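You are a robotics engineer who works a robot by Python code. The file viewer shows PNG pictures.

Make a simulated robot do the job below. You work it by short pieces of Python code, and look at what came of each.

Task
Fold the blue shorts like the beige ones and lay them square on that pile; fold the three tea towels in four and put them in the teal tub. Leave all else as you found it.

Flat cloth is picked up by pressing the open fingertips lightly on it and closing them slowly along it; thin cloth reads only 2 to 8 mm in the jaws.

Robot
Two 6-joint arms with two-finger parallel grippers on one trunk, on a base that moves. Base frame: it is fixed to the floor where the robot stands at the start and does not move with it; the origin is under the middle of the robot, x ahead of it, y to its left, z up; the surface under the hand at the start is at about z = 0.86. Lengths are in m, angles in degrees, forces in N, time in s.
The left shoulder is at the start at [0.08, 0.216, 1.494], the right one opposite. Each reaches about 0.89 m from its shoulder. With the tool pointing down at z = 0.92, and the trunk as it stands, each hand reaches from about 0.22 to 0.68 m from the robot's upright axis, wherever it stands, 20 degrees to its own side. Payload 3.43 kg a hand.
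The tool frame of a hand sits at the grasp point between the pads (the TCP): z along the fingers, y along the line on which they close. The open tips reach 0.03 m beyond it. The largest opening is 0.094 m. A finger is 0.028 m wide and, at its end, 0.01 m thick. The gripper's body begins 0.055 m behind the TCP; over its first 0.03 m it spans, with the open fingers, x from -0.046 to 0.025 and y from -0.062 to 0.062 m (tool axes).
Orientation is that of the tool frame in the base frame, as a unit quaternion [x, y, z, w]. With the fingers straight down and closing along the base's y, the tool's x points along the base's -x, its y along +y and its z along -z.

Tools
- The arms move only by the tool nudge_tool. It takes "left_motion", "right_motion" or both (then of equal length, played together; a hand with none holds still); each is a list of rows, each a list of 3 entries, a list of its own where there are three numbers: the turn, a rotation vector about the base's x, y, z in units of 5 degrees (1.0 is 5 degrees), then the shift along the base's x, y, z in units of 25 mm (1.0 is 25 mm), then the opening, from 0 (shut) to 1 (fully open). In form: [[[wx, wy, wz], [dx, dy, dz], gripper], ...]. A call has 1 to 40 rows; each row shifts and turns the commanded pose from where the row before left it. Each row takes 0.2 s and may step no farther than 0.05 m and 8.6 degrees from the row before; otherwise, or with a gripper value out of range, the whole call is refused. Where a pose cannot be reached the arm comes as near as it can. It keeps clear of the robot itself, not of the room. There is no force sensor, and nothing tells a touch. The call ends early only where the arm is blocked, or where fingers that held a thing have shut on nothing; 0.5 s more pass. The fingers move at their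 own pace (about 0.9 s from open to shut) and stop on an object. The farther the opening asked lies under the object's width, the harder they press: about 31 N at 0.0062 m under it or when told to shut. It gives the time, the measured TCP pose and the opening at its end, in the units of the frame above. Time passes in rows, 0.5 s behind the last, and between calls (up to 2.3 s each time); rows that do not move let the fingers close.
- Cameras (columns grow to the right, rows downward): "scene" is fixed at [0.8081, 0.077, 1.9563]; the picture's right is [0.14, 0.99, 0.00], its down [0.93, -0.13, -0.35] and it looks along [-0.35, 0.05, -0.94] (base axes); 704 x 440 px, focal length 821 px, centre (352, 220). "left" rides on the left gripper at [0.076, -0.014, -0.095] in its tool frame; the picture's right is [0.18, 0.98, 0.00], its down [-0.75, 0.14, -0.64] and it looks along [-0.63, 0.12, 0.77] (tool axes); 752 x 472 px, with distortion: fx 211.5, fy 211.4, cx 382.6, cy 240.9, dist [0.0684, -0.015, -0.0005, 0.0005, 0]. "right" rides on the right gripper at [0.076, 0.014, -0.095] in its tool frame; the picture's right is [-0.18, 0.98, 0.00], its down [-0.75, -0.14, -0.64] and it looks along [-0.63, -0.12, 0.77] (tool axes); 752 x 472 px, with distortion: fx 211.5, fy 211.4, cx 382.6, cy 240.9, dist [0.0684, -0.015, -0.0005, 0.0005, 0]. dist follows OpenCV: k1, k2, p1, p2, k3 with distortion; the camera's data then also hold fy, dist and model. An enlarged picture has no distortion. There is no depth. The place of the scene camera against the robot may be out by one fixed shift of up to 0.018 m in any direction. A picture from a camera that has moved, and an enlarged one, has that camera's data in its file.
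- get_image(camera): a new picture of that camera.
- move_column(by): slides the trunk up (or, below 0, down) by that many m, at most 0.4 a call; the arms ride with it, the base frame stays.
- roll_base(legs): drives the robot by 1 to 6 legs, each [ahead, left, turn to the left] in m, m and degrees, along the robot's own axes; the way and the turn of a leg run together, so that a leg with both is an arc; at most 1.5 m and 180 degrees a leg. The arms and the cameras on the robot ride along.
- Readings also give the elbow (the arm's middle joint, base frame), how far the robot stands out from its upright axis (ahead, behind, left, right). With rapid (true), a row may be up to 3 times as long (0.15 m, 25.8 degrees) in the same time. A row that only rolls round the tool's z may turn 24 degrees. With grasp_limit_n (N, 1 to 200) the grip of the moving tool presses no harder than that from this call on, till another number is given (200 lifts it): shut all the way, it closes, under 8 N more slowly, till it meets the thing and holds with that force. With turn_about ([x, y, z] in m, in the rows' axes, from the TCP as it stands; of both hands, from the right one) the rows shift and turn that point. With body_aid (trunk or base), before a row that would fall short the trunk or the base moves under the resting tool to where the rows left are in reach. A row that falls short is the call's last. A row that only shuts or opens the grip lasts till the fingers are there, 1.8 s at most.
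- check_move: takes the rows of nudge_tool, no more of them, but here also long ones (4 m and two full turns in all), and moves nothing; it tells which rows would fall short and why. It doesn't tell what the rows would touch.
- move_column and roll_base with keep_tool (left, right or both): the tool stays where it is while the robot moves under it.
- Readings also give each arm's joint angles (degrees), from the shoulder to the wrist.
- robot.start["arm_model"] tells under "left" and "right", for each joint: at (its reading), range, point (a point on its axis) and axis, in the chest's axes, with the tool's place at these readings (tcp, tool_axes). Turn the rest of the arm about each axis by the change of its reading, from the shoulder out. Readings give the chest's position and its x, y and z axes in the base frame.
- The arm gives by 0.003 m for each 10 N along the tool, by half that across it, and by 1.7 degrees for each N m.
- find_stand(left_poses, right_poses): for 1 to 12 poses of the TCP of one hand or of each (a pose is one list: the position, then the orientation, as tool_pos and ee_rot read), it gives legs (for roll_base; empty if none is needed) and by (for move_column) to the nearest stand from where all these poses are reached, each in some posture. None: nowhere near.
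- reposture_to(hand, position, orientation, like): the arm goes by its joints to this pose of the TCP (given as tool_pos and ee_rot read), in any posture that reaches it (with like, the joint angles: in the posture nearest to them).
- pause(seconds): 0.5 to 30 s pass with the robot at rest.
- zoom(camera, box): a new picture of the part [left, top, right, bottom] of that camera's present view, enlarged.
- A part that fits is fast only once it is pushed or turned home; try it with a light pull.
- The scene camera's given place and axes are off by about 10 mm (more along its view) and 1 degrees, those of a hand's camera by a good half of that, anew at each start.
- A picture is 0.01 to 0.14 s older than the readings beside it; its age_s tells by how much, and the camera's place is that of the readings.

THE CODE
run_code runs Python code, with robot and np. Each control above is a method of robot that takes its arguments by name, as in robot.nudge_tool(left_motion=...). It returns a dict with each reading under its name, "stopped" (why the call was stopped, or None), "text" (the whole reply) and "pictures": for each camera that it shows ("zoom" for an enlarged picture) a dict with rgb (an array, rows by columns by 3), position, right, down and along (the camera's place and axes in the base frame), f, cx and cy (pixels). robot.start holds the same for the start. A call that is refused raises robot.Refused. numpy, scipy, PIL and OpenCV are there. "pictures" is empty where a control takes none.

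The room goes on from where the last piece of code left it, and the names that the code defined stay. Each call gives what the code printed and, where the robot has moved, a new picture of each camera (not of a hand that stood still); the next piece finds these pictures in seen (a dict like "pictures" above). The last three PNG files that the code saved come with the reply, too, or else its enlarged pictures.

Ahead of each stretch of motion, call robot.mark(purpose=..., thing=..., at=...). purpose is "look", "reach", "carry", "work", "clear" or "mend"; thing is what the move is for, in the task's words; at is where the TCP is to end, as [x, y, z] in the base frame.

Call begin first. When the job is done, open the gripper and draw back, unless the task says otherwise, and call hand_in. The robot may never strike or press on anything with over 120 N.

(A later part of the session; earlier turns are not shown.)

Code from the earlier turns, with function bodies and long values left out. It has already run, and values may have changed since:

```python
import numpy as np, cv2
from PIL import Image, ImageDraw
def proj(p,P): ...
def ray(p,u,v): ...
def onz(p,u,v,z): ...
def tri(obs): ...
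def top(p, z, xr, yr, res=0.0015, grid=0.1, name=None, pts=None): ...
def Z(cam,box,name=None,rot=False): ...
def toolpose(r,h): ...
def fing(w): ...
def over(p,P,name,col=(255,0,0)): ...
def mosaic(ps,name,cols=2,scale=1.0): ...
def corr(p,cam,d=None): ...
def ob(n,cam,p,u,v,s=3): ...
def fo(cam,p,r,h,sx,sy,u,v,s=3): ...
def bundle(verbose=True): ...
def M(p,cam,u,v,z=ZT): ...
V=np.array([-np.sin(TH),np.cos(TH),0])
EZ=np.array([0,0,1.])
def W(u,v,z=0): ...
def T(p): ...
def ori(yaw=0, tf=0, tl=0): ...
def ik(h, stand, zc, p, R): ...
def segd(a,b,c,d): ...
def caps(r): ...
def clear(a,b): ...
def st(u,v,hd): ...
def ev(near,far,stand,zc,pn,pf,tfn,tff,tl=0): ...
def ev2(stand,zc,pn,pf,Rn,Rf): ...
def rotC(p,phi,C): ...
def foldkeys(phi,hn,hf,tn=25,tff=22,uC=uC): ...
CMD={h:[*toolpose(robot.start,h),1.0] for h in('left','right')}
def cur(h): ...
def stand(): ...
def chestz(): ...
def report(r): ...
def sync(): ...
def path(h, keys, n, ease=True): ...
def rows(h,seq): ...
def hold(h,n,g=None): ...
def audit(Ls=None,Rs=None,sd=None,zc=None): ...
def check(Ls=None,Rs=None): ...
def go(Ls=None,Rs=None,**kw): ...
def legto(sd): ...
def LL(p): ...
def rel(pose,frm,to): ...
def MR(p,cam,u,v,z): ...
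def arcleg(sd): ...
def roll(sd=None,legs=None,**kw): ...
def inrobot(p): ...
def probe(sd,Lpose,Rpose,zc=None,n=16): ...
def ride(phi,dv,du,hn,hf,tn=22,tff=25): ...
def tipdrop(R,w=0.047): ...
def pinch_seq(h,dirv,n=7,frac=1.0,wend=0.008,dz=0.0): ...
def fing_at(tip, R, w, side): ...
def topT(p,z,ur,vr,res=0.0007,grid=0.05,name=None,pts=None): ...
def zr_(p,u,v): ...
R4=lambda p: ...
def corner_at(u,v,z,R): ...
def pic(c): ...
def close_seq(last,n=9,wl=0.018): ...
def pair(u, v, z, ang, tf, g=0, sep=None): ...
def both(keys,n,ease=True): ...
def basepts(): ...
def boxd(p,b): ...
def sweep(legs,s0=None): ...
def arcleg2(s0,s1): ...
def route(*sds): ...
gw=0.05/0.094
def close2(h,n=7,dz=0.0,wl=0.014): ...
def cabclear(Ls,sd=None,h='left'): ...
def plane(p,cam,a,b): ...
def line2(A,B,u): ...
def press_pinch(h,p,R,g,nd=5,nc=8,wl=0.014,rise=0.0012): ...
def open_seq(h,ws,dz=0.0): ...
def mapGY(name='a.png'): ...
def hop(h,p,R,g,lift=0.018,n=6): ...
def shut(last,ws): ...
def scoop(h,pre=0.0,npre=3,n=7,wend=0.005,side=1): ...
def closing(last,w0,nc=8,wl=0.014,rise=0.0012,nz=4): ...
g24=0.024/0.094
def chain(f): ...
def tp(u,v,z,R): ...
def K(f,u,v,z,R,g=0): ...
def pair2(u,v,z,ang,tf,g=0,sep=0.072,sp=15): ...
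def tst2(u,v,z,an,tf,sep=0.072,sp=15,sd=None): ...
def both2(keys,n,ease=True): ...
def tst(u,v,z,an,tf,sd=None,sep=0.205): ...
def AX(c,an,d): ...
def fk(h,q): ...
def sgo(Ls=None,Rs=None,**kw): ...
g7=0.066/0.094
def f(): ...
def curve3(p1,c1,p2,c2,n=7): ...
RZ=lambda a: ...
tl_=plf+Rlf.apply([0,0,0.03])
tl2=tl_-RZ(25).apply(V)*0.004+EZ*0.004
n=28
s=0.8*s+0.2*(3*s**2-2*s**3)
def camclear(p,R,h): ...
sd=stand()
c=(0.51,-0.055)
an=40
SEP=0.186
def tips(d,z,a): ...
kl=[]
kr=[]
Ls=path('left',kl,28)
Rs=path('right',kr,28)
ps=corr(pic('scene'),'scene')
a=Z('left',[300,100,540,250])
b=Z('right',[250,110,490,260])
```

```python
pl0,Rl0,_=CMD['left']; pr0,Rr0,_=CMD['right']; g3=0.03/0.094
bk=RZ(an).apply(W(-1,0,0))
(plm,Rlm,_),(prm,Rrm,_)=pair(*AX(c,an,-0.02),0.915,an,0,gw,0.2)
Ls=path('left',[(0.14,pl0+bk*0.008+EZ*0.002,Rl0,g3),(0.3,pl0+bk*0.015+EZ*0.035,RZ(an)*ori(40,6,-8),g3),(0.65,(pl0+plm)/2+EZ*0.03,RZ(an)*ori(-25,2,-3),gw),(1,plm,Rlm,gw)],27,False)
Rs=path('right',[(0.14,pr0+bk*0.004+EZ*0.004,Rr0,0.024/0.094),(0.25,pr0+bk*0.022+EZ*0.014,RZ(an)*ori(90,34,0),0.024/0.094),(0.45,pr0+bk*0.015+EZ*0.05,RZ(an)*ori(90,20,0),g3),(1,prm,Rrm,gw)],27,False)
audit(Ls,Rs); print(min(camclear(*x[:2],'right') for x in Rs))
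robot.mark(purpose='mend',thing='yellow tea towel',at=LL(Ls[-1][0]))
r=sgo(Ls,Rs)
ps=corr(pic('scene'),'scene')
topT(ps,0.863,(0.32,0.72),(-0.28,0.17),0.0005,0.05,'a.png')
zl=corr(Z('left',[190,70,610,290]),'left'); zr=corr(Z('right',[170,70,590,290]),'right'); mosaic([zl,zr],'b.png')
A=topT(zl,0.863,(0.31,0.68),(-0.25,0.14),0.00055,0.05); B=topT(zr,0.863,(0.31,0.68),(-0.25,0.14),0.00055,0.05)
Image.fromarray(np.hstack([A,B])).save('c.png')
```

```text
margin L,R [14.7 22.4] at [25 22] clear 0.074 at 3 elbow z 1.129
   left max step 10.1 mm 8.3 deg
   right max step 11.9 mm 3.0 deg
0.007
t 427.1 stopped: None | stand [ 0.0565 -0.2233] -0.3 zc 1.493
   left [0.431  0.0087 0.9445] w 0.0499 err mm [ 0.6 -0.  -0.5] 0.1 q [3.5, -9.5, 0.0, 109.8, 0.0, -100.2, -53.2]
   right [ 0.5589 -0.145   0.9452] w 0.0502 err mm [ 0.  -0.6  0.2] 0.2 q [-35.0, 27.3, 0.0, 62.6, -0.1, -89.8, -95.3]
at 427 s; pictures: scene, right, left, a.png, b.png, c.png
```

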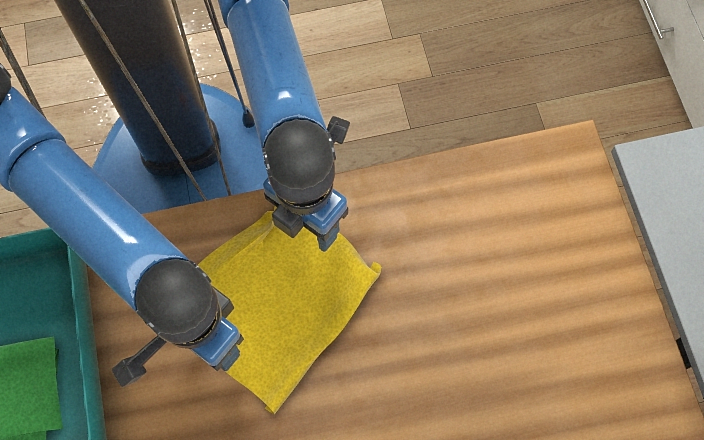

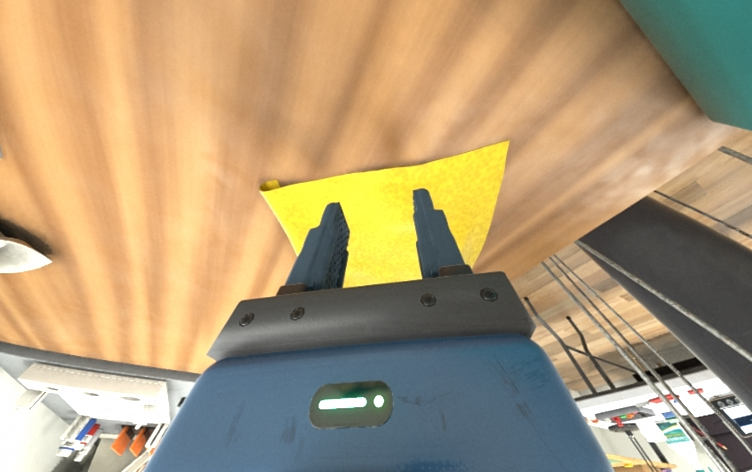

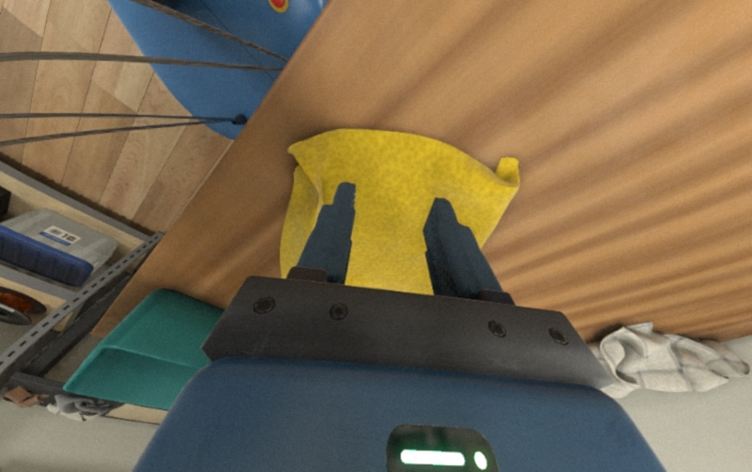

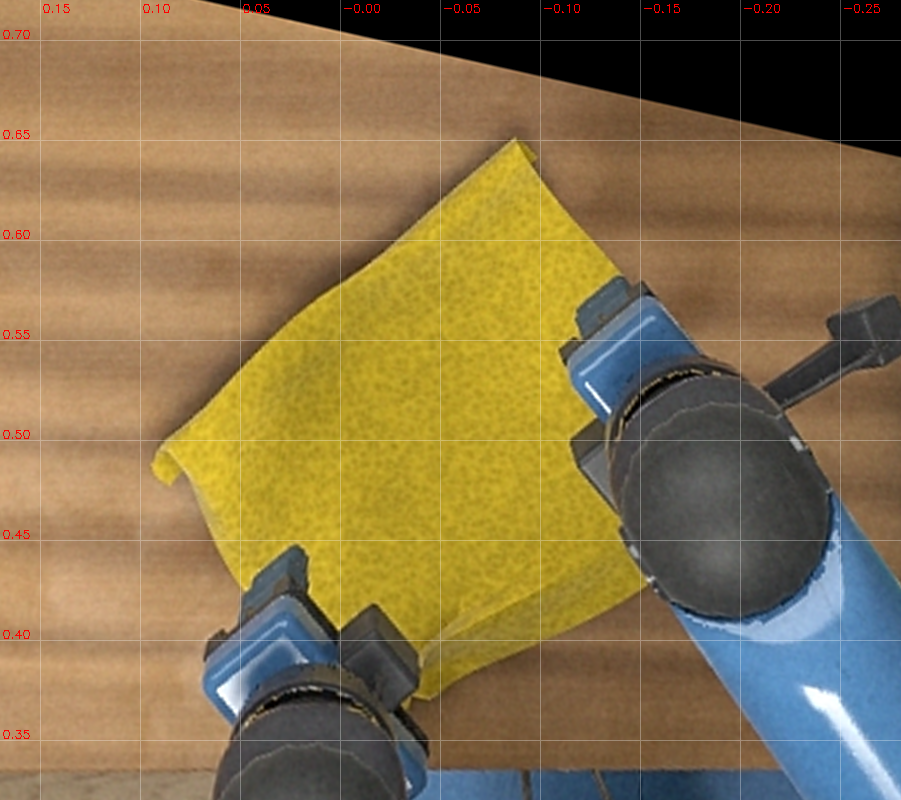

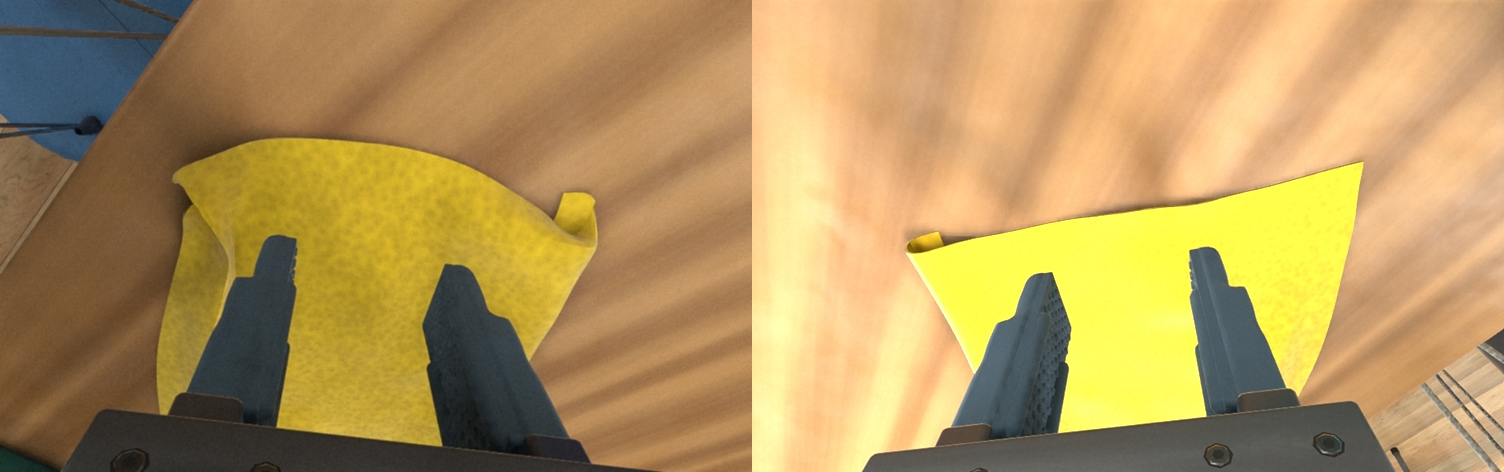

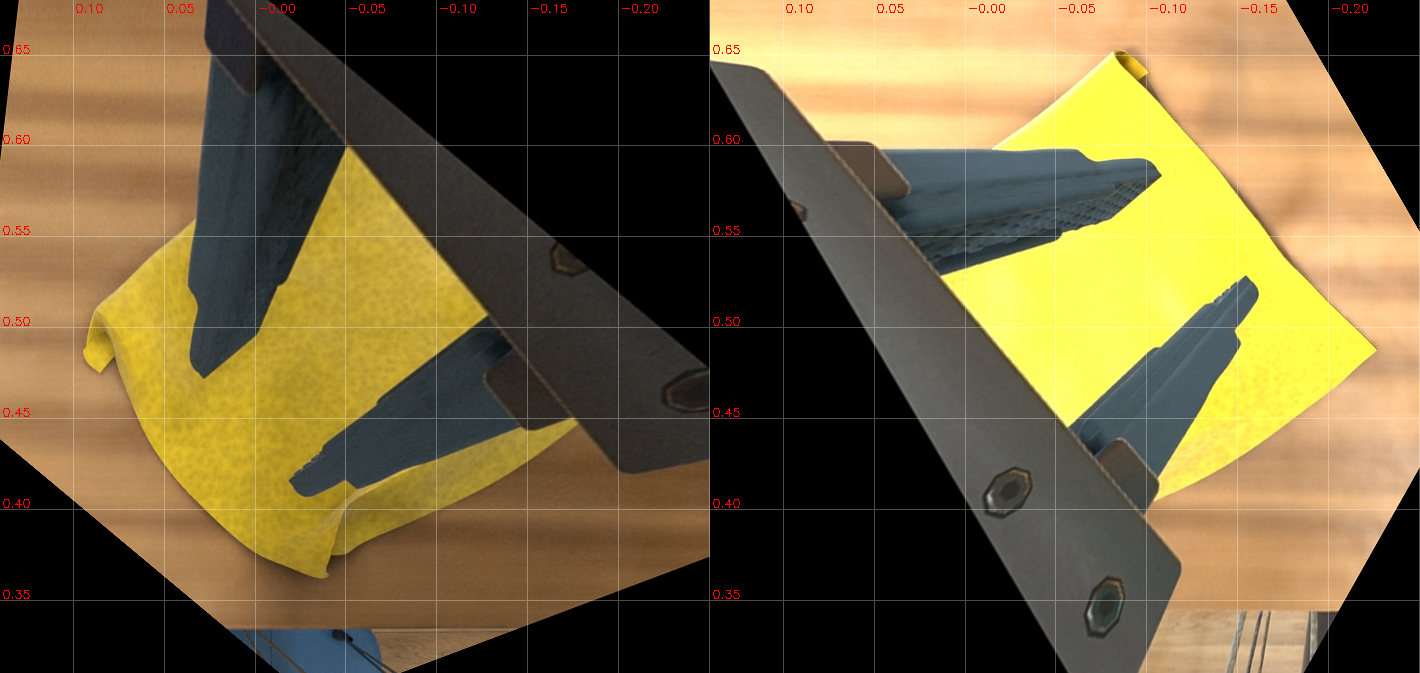

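```python
SEP=0.198; c=(0.5035,-0.049); an=39.5
Ls,Rs=both([(0.75,*c,0.872,an,0,gw),(1,*c,0.8588,an,0,gw)],7)
Ls+=closing(Ls[-1],0.05); Rs+=closing(Rs[-1],0.05)
audit(Ls,Rs)
robot.mark(purpose='mend',thing='yellow tea towel',at=LL(Ls[-1][0]))
r=sgo(Ls,Rs)
if min(r['left_grip_width'],r['right_grip_width'])>0.0015:
    Ls,Rs=both([(0.55,*AX(c,an,0.02),0.95,an,2),(1,*AX(c,an,0.075),0.99,an,8)],11)
    audit(Ls,Rs)
    r=sgo(Ls,Rs)
a=Z('left',[260,70,540,246]); b=Z('right',[240,70,520,246]); mosaic([a,b],'a.png')
```

```text
margin L,R [15.8 13.5] at [0 6] clear 0.098 at 4 elbow z 1.129
   left max step 11.2 mm 0.1 deg
   right max step 11.1 mm 0.1 deg
t 433.8 stopped: None | stand [ 0.0565 -0.2233] -0.3 zc 1.493
   left [0.44   0.0271 0.8918] w 0.0026 err mm [-0.5 -0.3  1.8] 0.5 q [6.8, -7.7, 0.0, 98.5, -0.1, -90.4, -56.9]
   right [ 0.5661 -0.1246  0.8939] w 0.0086 err mm [-0.4  0.7  3.9] 0.4 q [-36.2, 34.8, 0.0, 40.1, -0.1, -74.6, -93.4]
margin L,R [ 7.9 18.6] at [8 0] clear 0.098 at 0 elbow z 1.129
   left max step 17.7 mm 1.4 deg
   right max step 17.7 mm 1.4 deg
t 436.5 stopped: None | stand [ 0.0565 -0.2233] -0.3 zc 1.493
   left [0.4959 0.0728 1.0198] w 0.0026 err mm [0.7 0.4 0.1] 0.2 q [10.6, 0.2, 0.0, 113.3, -4.2, -106.6, -62.3]
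   right [ 0.6205 -0.0805  1.0198] w 0.0026 err mm [-0.6 -0.3  0.1] 0.2 q [-36.5, 38.7, 0.0, 56.1, 0.4, -86.7, -93.2]
at 438 s; pictures: scene, right, left, a.png
```

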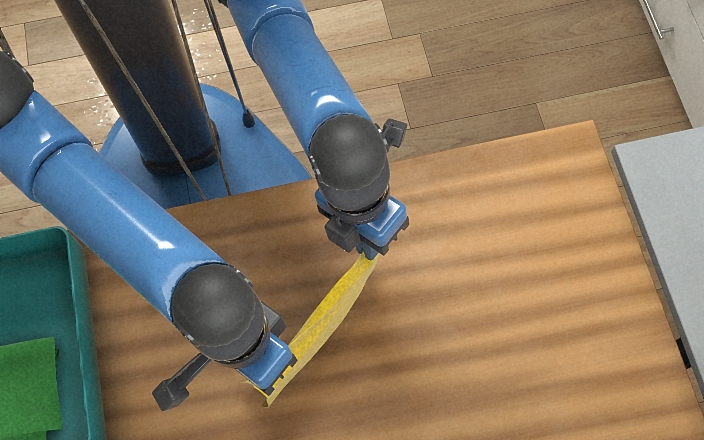

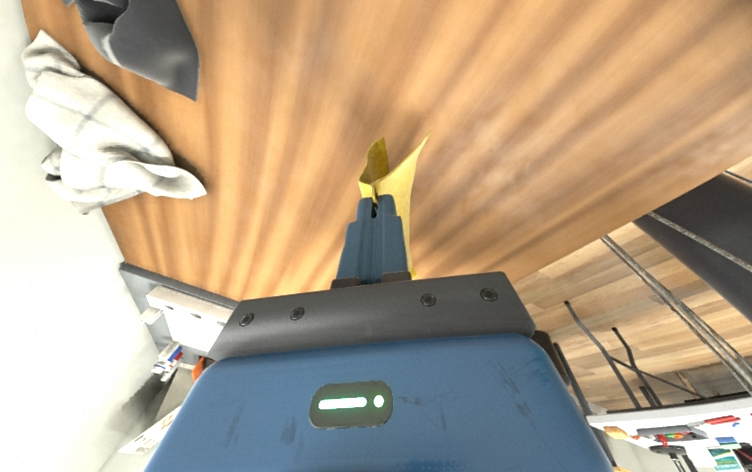

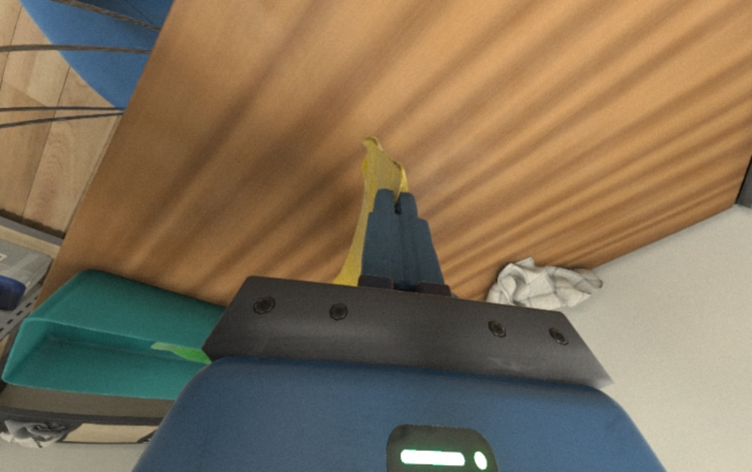

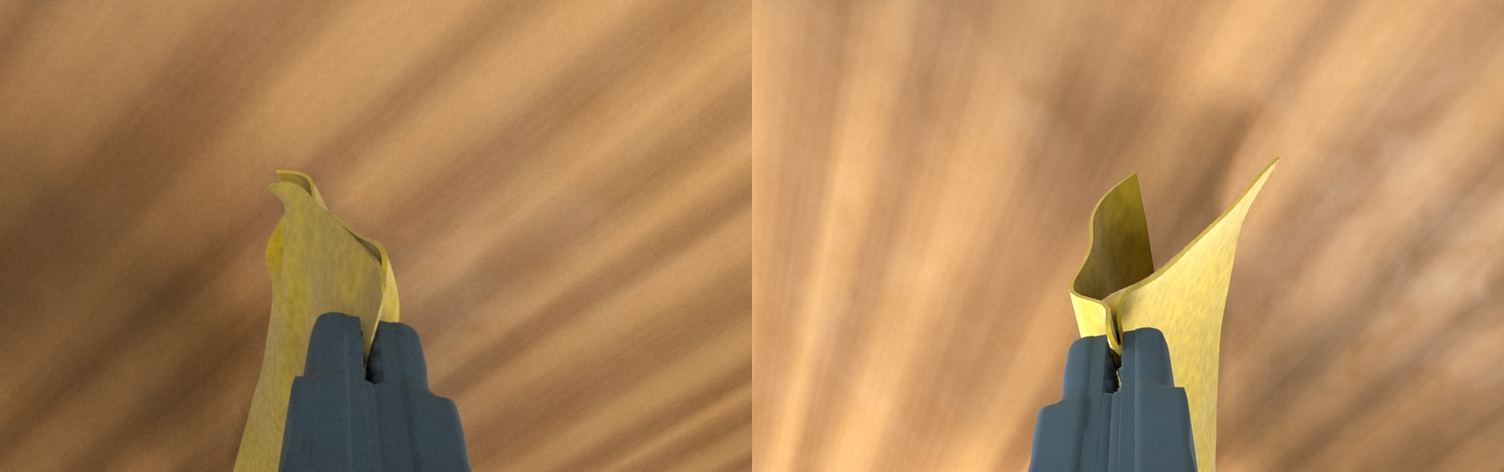

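```python
Ls,Rs=both([(0.2,*AX(c,an,0.062),0.957,an,16),(0.5,*AX(c,an,0.005),0.938,an,27),(0.78,*AX(c,an,-0.05),0.903,an,34),(1,*AX(c,an,-0.09),0.873,an,38)],19)
audit(Ls,Rs); print(min(camclear(*x[:2],'right') for x in Rs))
robot.mark(purpose='mend',thing='yellow tea towel',at=LL(Ls[-1][0]))
r=sgo(Ls,Rs)
ps=corr(pic('scene'),'scene')
topT(ps,0.864,(0.32,0.66),(-0.25,0.12),0.00045,0.05,'a.png')
a=Z('left',[330,120,510,240]); b=Z('right',[270,130,450,250]); mosaic([a,b],'b.png')
```

```text
margin L,R [10.9 29.9] at [0 0] clear 0.098 at 18 elbow z 1.129
   left max step 16.1 mm 2.4 deg
   right max step 16.1 mm 2.4 deg
0.005
t 441.8 stopped: None | stand [ 0.0565 -0.2233] -0.3 zc 1.493
   left [ 0.3572 -0.0412  0.8962] w 0.0026 err mm [ 0.3  0.5 -0.4] 0.4 q [-42.1, -27.9, 0.0, 106.8, -38.7, -76.0, 0.5]
   right [ 0.4821 -0.1947  0.8968] w 0.0023 err mm [-0.6 -0.4  0.2] 0.2 q [-33.3, -7.7, 0.0, 91.6, 5.8, -46.3, -99.2]
at 442 s; pictures: scene, right, left, a.png, b.png
```

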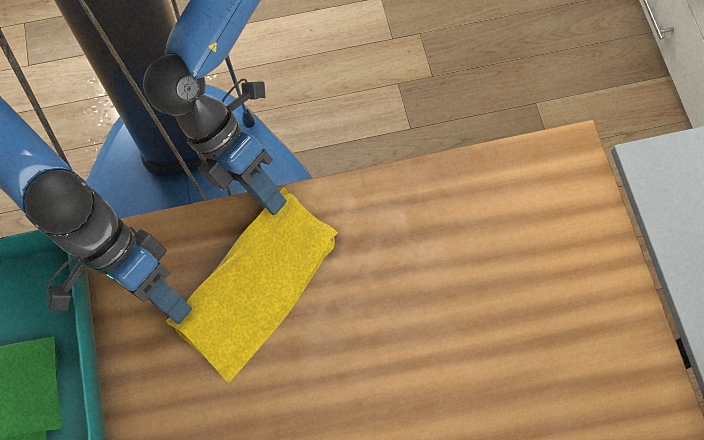

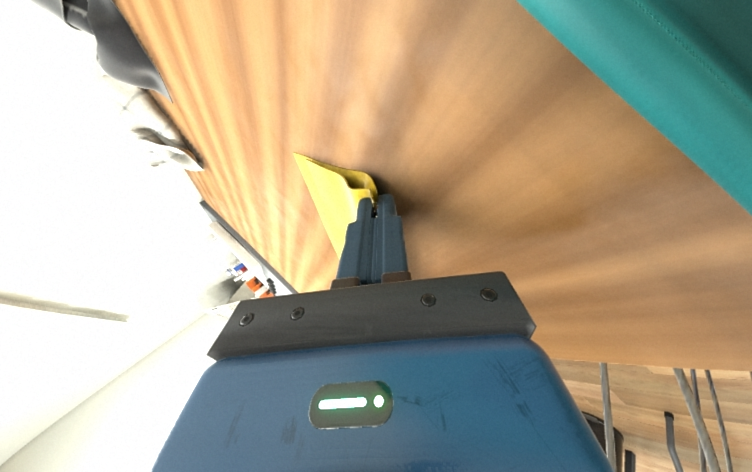

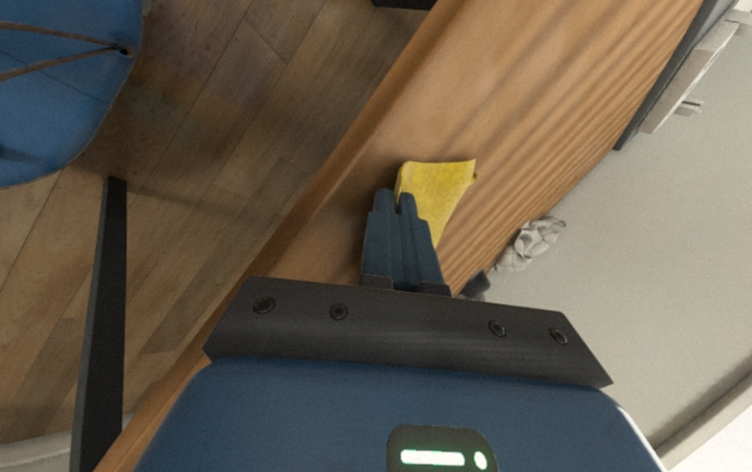

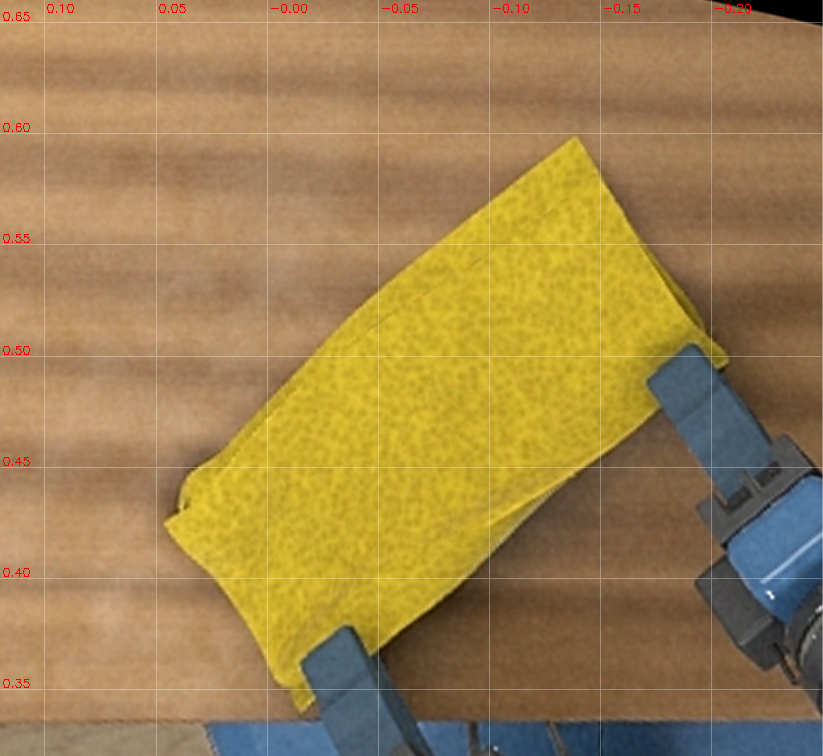

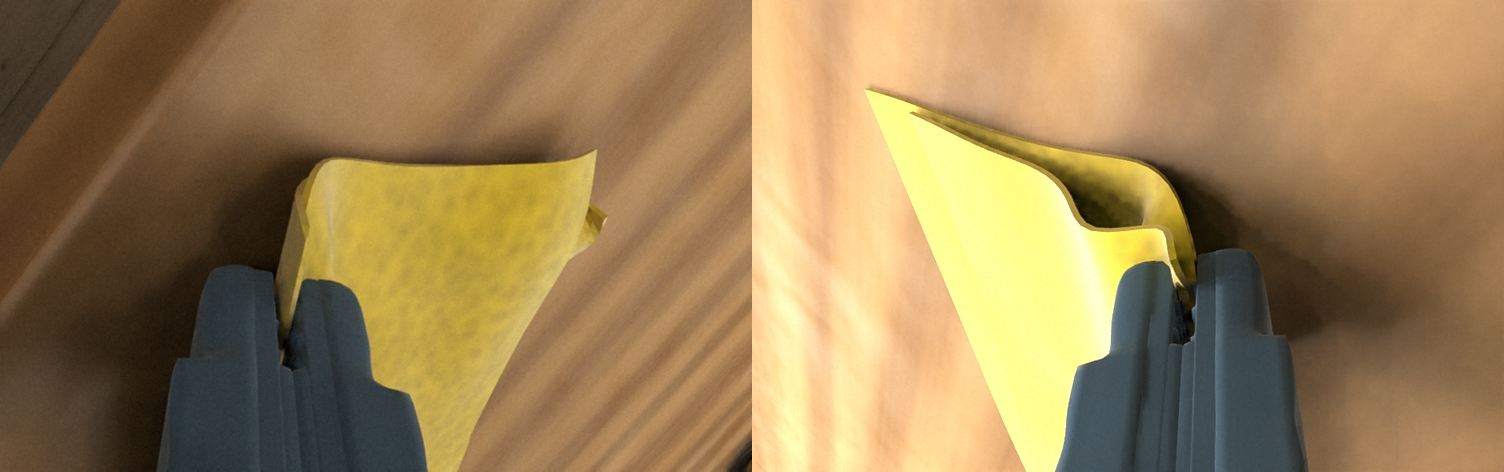

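```python
c2=(0.466,-0.088); a2=-51
L1_,R1_=both([(0.45,*AX(c,an,-0.094),0.877,an,37,g24),(0.8,*AX(c,an,-0.112),0.884,an,33,g24),(1,*AX(c,an,-0.116),0.899,an,26,g24)],7,False)
def f():
    CMD['left']=list(L1_[-1]); CMD['right']=list(R1_[-1])
    L2_,R2_=both2([(0.3,0.435,-0.112,0.925,18,10,gw,0.19,3),(0.72,0.46,-0.093,0.925,-28,2,g7,0.15,10),(1,*c2,0.91,a2,0,g7,0.11,13)],20)
    return L1_+L2_,R1_+R2_
Ls,Rs=chain(f)
audit(Ls,Rs); print(min(camclear(*x[:2],'right') for x in Rs))
robot.mark(purpose='mend',thing='yellow tea towel',at=LL(Ls[-1][0]))
r=sgo(Ls,Rs)
ps=corr(pic('scene'),'scene')
topT(ps,0.864,(0.32,0.63),(-0.24,0.08),0.0004,0.02,'a.png')
pl=corr(Z('left',[180,70,600,300]),'left'); pr=corr(Z('right',[170,70,590,300]),'right')
A=topT(pl,0.864,(0.32,0.63),(-0.24,0.08),0.00045,0.02); B=topT(pr,0.864,(0.32,0.63),(-0.24,0.08),0.00045,0.02)
Image.fromarray(np.hstack([A,B])).save('b.png')
```

```text
margin L,R [ 8.8 21.9] at [24 16] clear 0.039 at 26 elbow z 1.129
   left max step 17.0 mm 7.7 deg
   right max step 13.6 mm 7.6 deg
0.006
t 447.7 stopped: None | stand [ 0.0565 -0.2233] -0.3 zc 1.493
   left [ 0.5145 -0.049   0.9387] w 0.065 err mm [ 0.5  0.1 -0.5] 0.3 q [-1.5, 9.4, 0.0, 86.8, 8.6, -106.0, -137.4]
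   right [ 0.4174 -0.1263  0.9394] w 0.0642 err mm [-0.7  0.5  0.2] 0.2 q [-49.0, 3.1, 0.0, 94.6, -2.1, -84.9, 9.9]
at 448 s; pictures: scene, right, left, a.png, b.png
```

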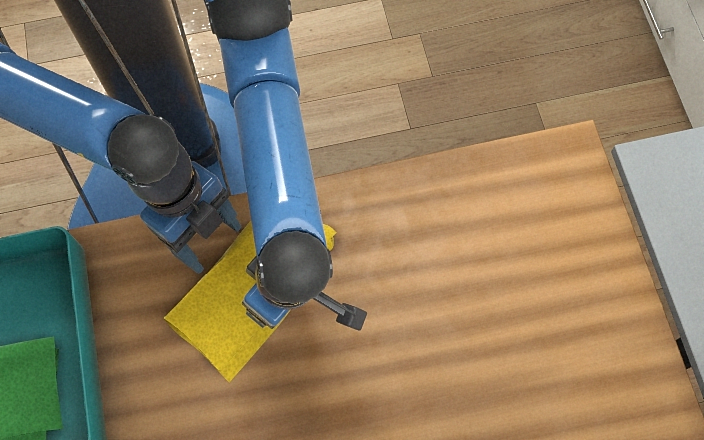

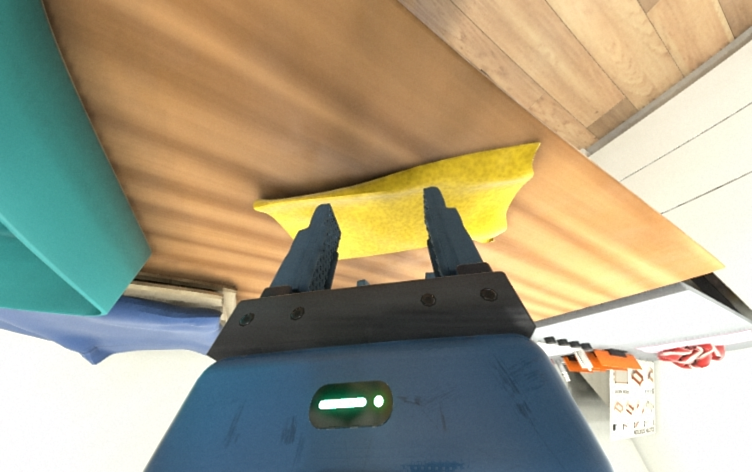

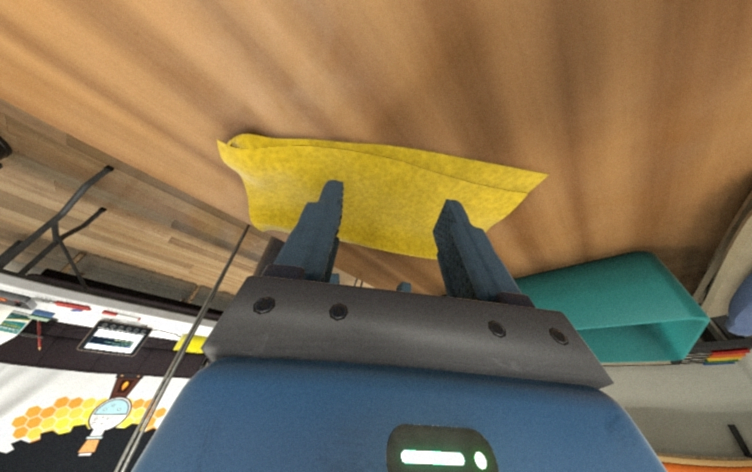

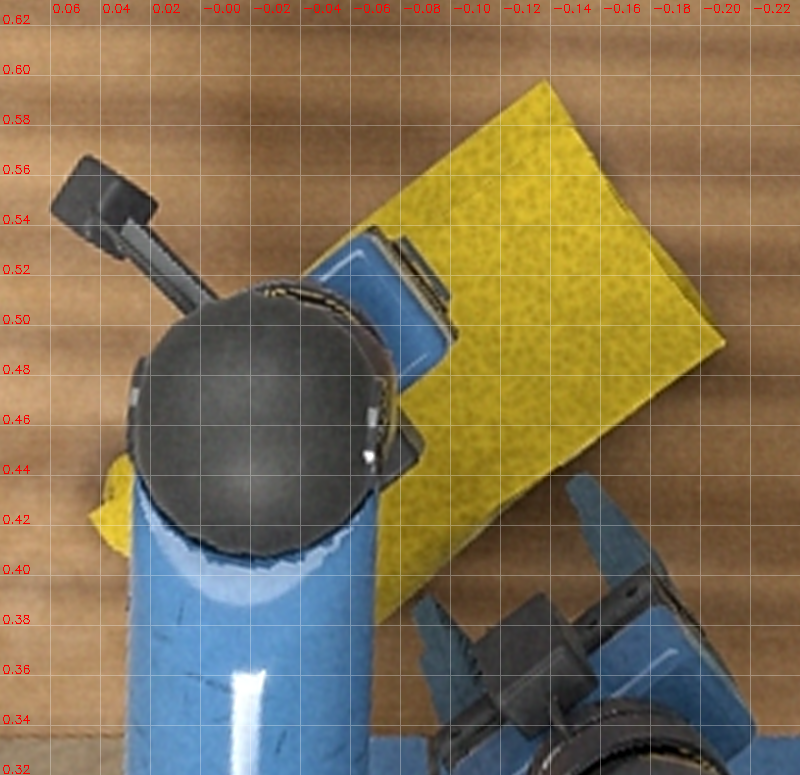

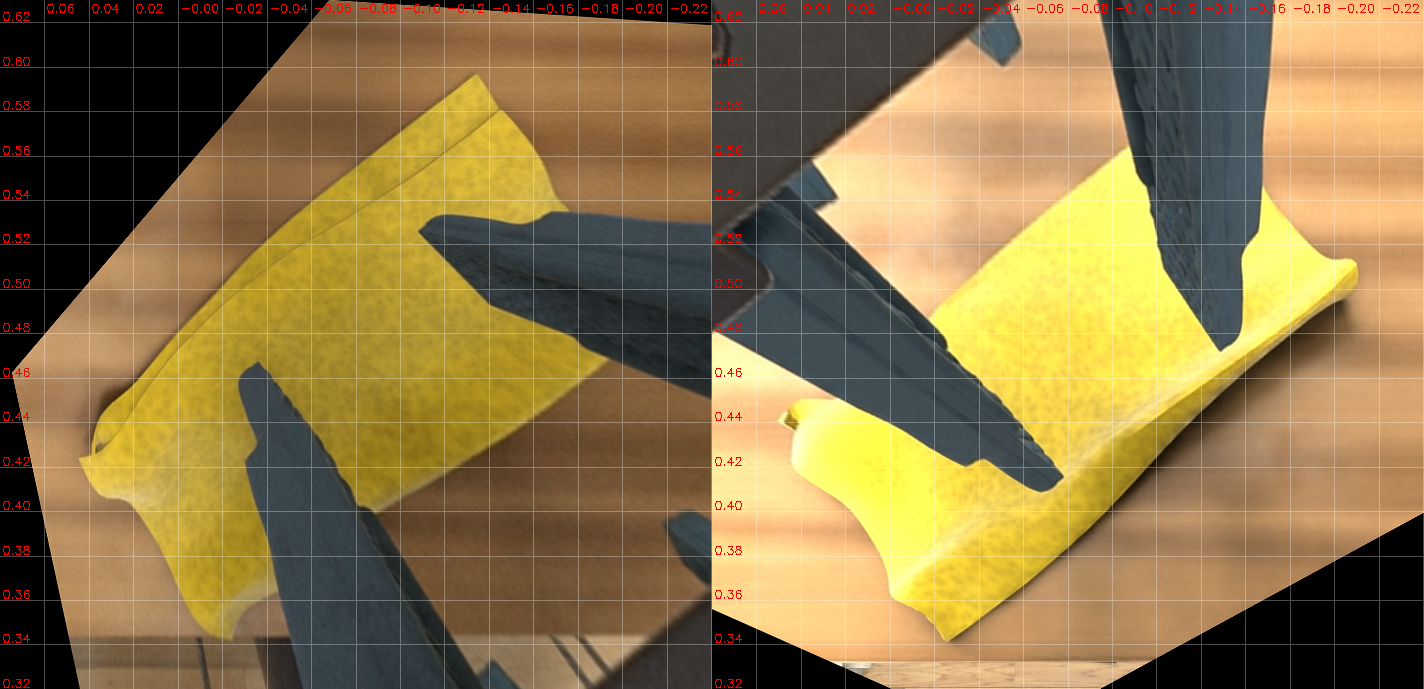

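```python
c2=(0.4665,-0.0825); a2=-49.5
Ls,Rs=both2([(0.7,*c2,0.874,a2,0,g7,0.082,12),(1,*c2,0.8618,a2,0,g7,0.080,12)],7)
Ls+=closing(Ls[-1],0.066,nc=10,wl=0.016); Rs+=closing(Rs[-1],0.066,nc=10,wl=0.016)
audit(Ls,Rs)
robot.mark(purpose='mend',thing='yellow tea towel',at=LL(Ls[-1][0]))
r=sgo(Ls,Rs)
a=Z('left',[190,90,590,290]); b=Z('right',[190,90,590,290]); mosaic([a,b],'a.png')
```

```text
margin L,R [10.  31.1] at [0 0] clear 0.023 at 21 elbow z 1.134
   left max step 9.3 mm 0.5 deg
   right max step 10.0 mm 0.5 deg
t 455.2 stopped: None | stand [ 0.0565 -0.2233] -0.3 zc 1.493
   left [ 0.5022 -0.0526  0.8949] w 0.0036 err mm [ 0.5 -0.   2.6] 0.4 q [-2.1, 7.2, 0.0, 81.8, 8.3, -97.5, -136.7]
   right [ 0.4309 -0.112   0.8937] w 0.0034 err mm [-0.5  0.5  1.4] 0.2 q [-48.7, 7.5, 0.0, 81.2, -1.5, -76.9, 8.1]
at 455 s; pictures: scene, right, left, a.png
```

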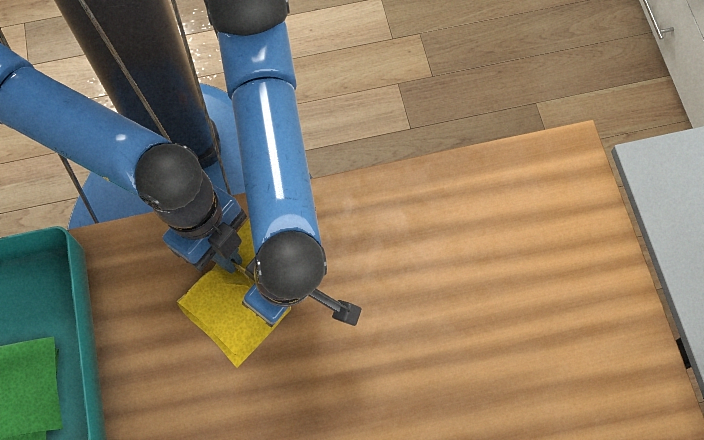

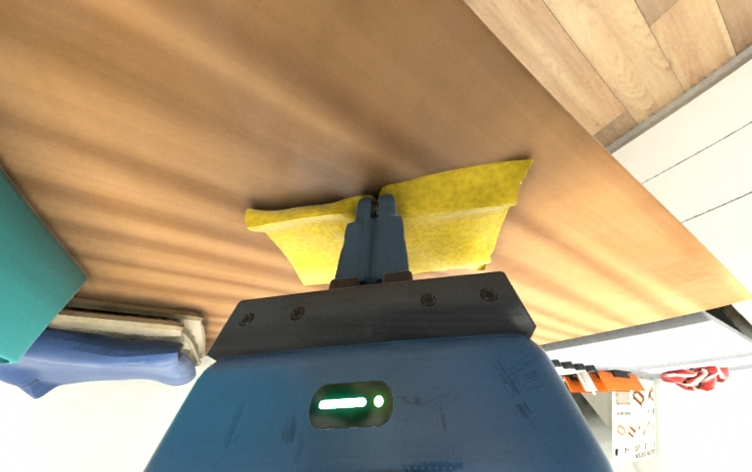

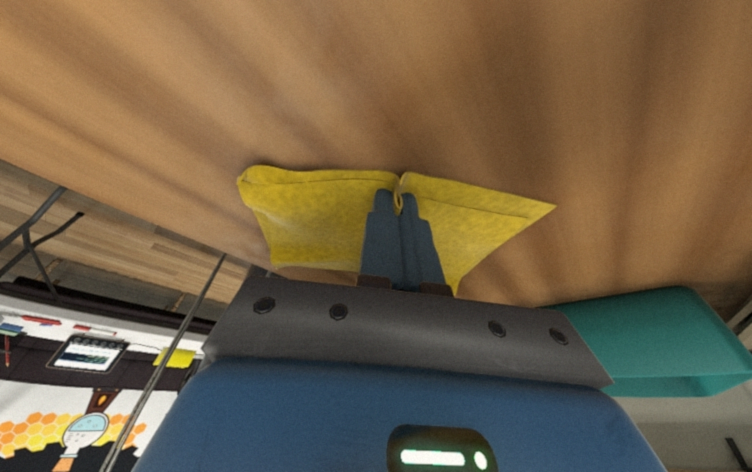

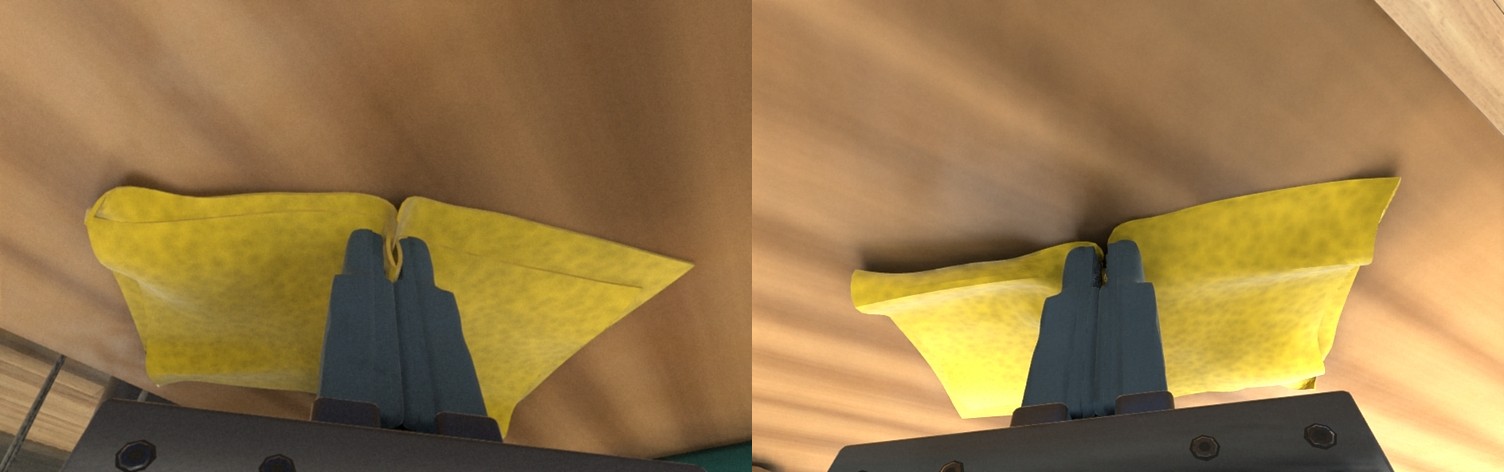

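```python
S2=(0,0.080,12); vt=-0.414
sdx=st(0.05,-0.285,0); print(sweep(route(sdx)),tst2(0.515,vt,0.96,0,36,0.08,12,sdx),tst2(0.435,vt,0.889,0,22,0.08,12,sdx),tst2(0.415,vt,0.91,0,18,0.08,12,sdx),tst2(0.395,vt,0.875,0,0,0.08,12,sdx))
Ls,Rs=both2([(0.3,0.478,-0.09,0.965,a2+4,6,*S2),(0.58,0.51,-0.17,1.05,-28,17,*S2),(1,0.535,-0.352,1.06,0,22,*S2)],24)
audit(Ls,Rs)
robot.mark(purpose='carry',thing='yellow tea towel',at=LL(W(0.52,-0.37,1.08)))
r=sgo(Ls,Rs)
r=roll(sdx)
a=Z('left',[210,50,590,290]); b=Z('right',[190,50,570,290]); mosaic([a,b],'a.png')
```

```text
{'legR': 0.072, 'legL': 0.292, 'cab': 0.96} (47.9, 31.7, 0.028) (46.6, 36.1, 0.028) (39.2, 30.6, 0.028) (31.6, 23.3, 0.028)
margin L,R [ 2.3 11.1] at [ 9 12] clear 0.02 at 3 elbow z 1.13
   left max step 23.9 mm 4.6 deg
   right max step 27.3 mm 4.6 deg
t 460.6 stopped: None | stand [ 0.0565 -0.2233] -0.3 zc 1.493
   left [ 0.5243 -0.3059  1.0868] w 0.0036 err mm [ 0.4 -0.1 -0.4] 0.1 q [-38.9, 11.9, 0.0, 108.1, -4.0, -95.5, -54.6]
   right [ 0.5235 -0.3982  1.087 ] w 0.0034 err mm [-0.5  0.  -0.2] 0.3 q [0.2, -1.2, 0.0, 124.5, 12.6, -101.3, -87.8]
legs [[-0.006, -0.062, 0.3]]
t 462.5 stopped: None | stand [ 0.0479 -0.2865] 0.2 zc 1.493
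   left [ 0.5181 -0.369   1.0872] w 0.0036 err mm [0. 0. 0.] 0.0 q [-38.9, 12.0, 0.0, 108.2, -4.0, -95.6, -54.6]
   right [ 0.518  -0.4618  1.0871] w 0.0034 err mm [0. 0. 0.] 0.0 q [0.3, -1.2, 0.0, 124.5, 12.7, -101.4, -87.9]
at 463 s; pictures: scene, right, left, a.png
```

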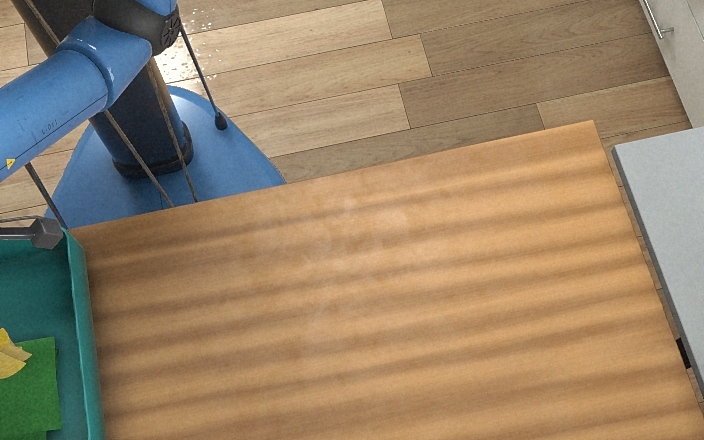

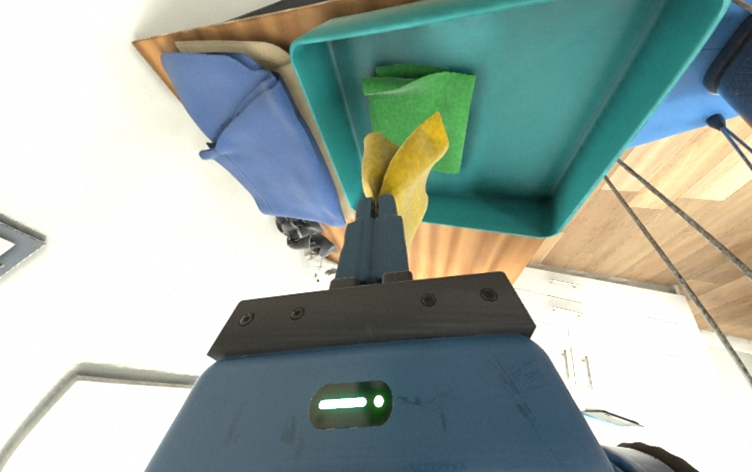

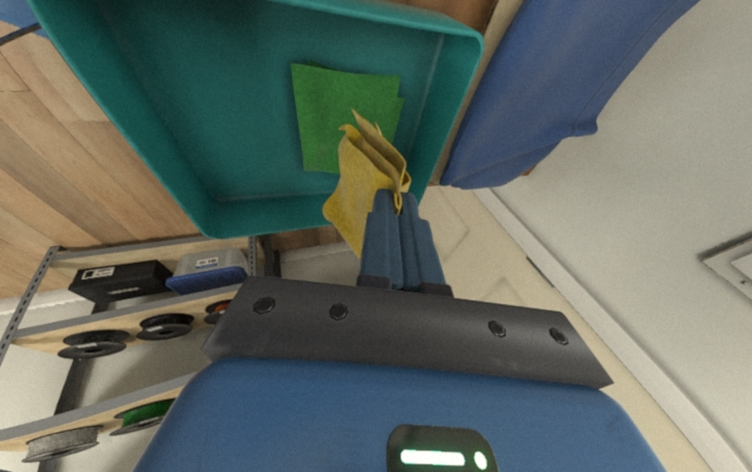

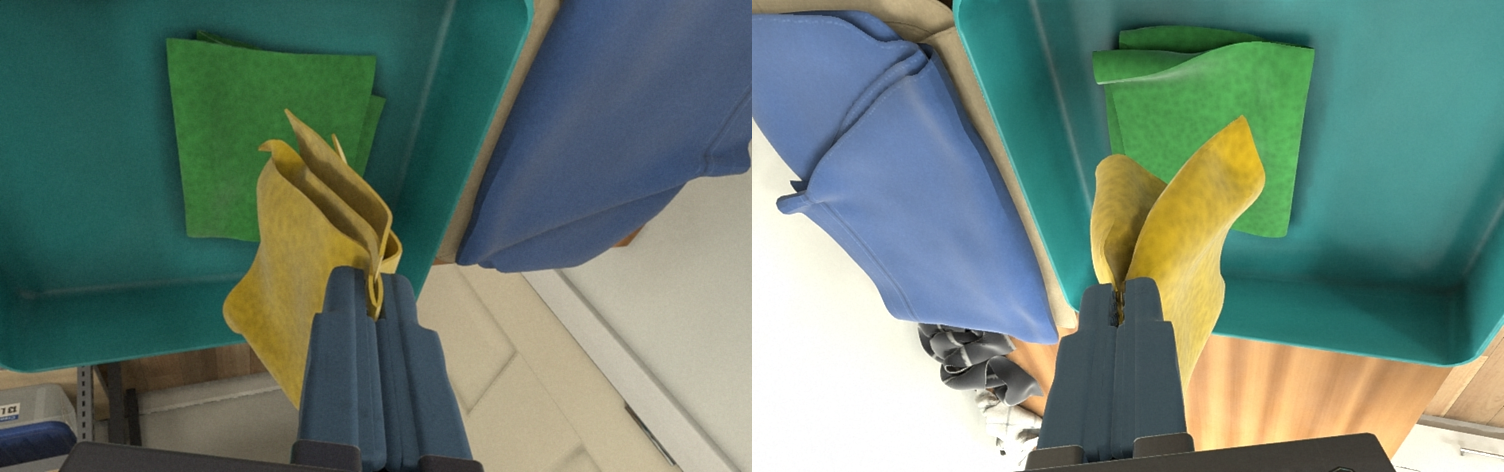

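```python
Ls,Rs=both2([(0.3,0.555,vt,0.99,0,36,*S2),(0.45,0.543,vt,0.962,0,38,*S2),(0.68,0.495,vt,0.946,0,33,*S2),(0.86,0.455,vt,0.915,0,24,*S2),(1,0.432,vt,0.889,0,18,*S2)],22)
def bodyclear(seq):
    m=1
    for p,R,g in seq:
        for x in(-0.046,0.025):
            for y in np.linspace(-0.062,0.062,13):
                for z in(-0.055,-0.07,-0.085):
                    q=T(p+R.apply([x,y,z])); dz=max(q[2]-0.936,0)
                    din=min(q[0]-0.366,0.651-q[0],q[1]+0.514,-0.311-q[1])
                    d=np.hypot(dz,din if din>0 else max(0,-din-0.009)); m=min(m,d)
    return round(float(m),4)
audit(Ls,Rs); print(bodyclear(Ls),bodyclear(Rs))
assert min(bodyclear(Ls),bodyclear(Rs))>0.006
robot.mark(purpose='carry',thing='yellow tea towel',at=LL(Ls[-1][0]))
r=sgo(Ls,Rs)
a=Z('left',[210,100,590,290]); b=Z('right',[190,100,570,290]); mosaic([a,b],'a.png')
zs=corr(Z('scene',[0,250,160,410],'c.png',rot=True),'scene')
```

```text
margin L,R [22.4 17.2] at [0 0] clear 0.028 at 15 elbow z 1.129
   left max step 13.5 mm 2.7 deg
   right max step 13.5 mm 2.7 deg
0.0112 0.0112
t 467.9 stopped: None | stand [ 0.0479 -0.2865] 0.2 zc 1.493
   left [ 0.4228 -0.3637  0.9169] w 0.0036 err mm [-0.5  4.  -0. ] 0.4 q [-47.2, -2.3, 0.0, 94.9, -4.6, -71.4, -44.3]
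   right [ 0.4236 -0.456   0.9176] w 0.0034 err mm [0.3 4.3 0.7] 0.4 q [-0.6, -19.5, 0.0, 110.6, 12.1, -73.1, -93.0]
at 468 s; pictures: scene, right, left, a.png, c.png
```

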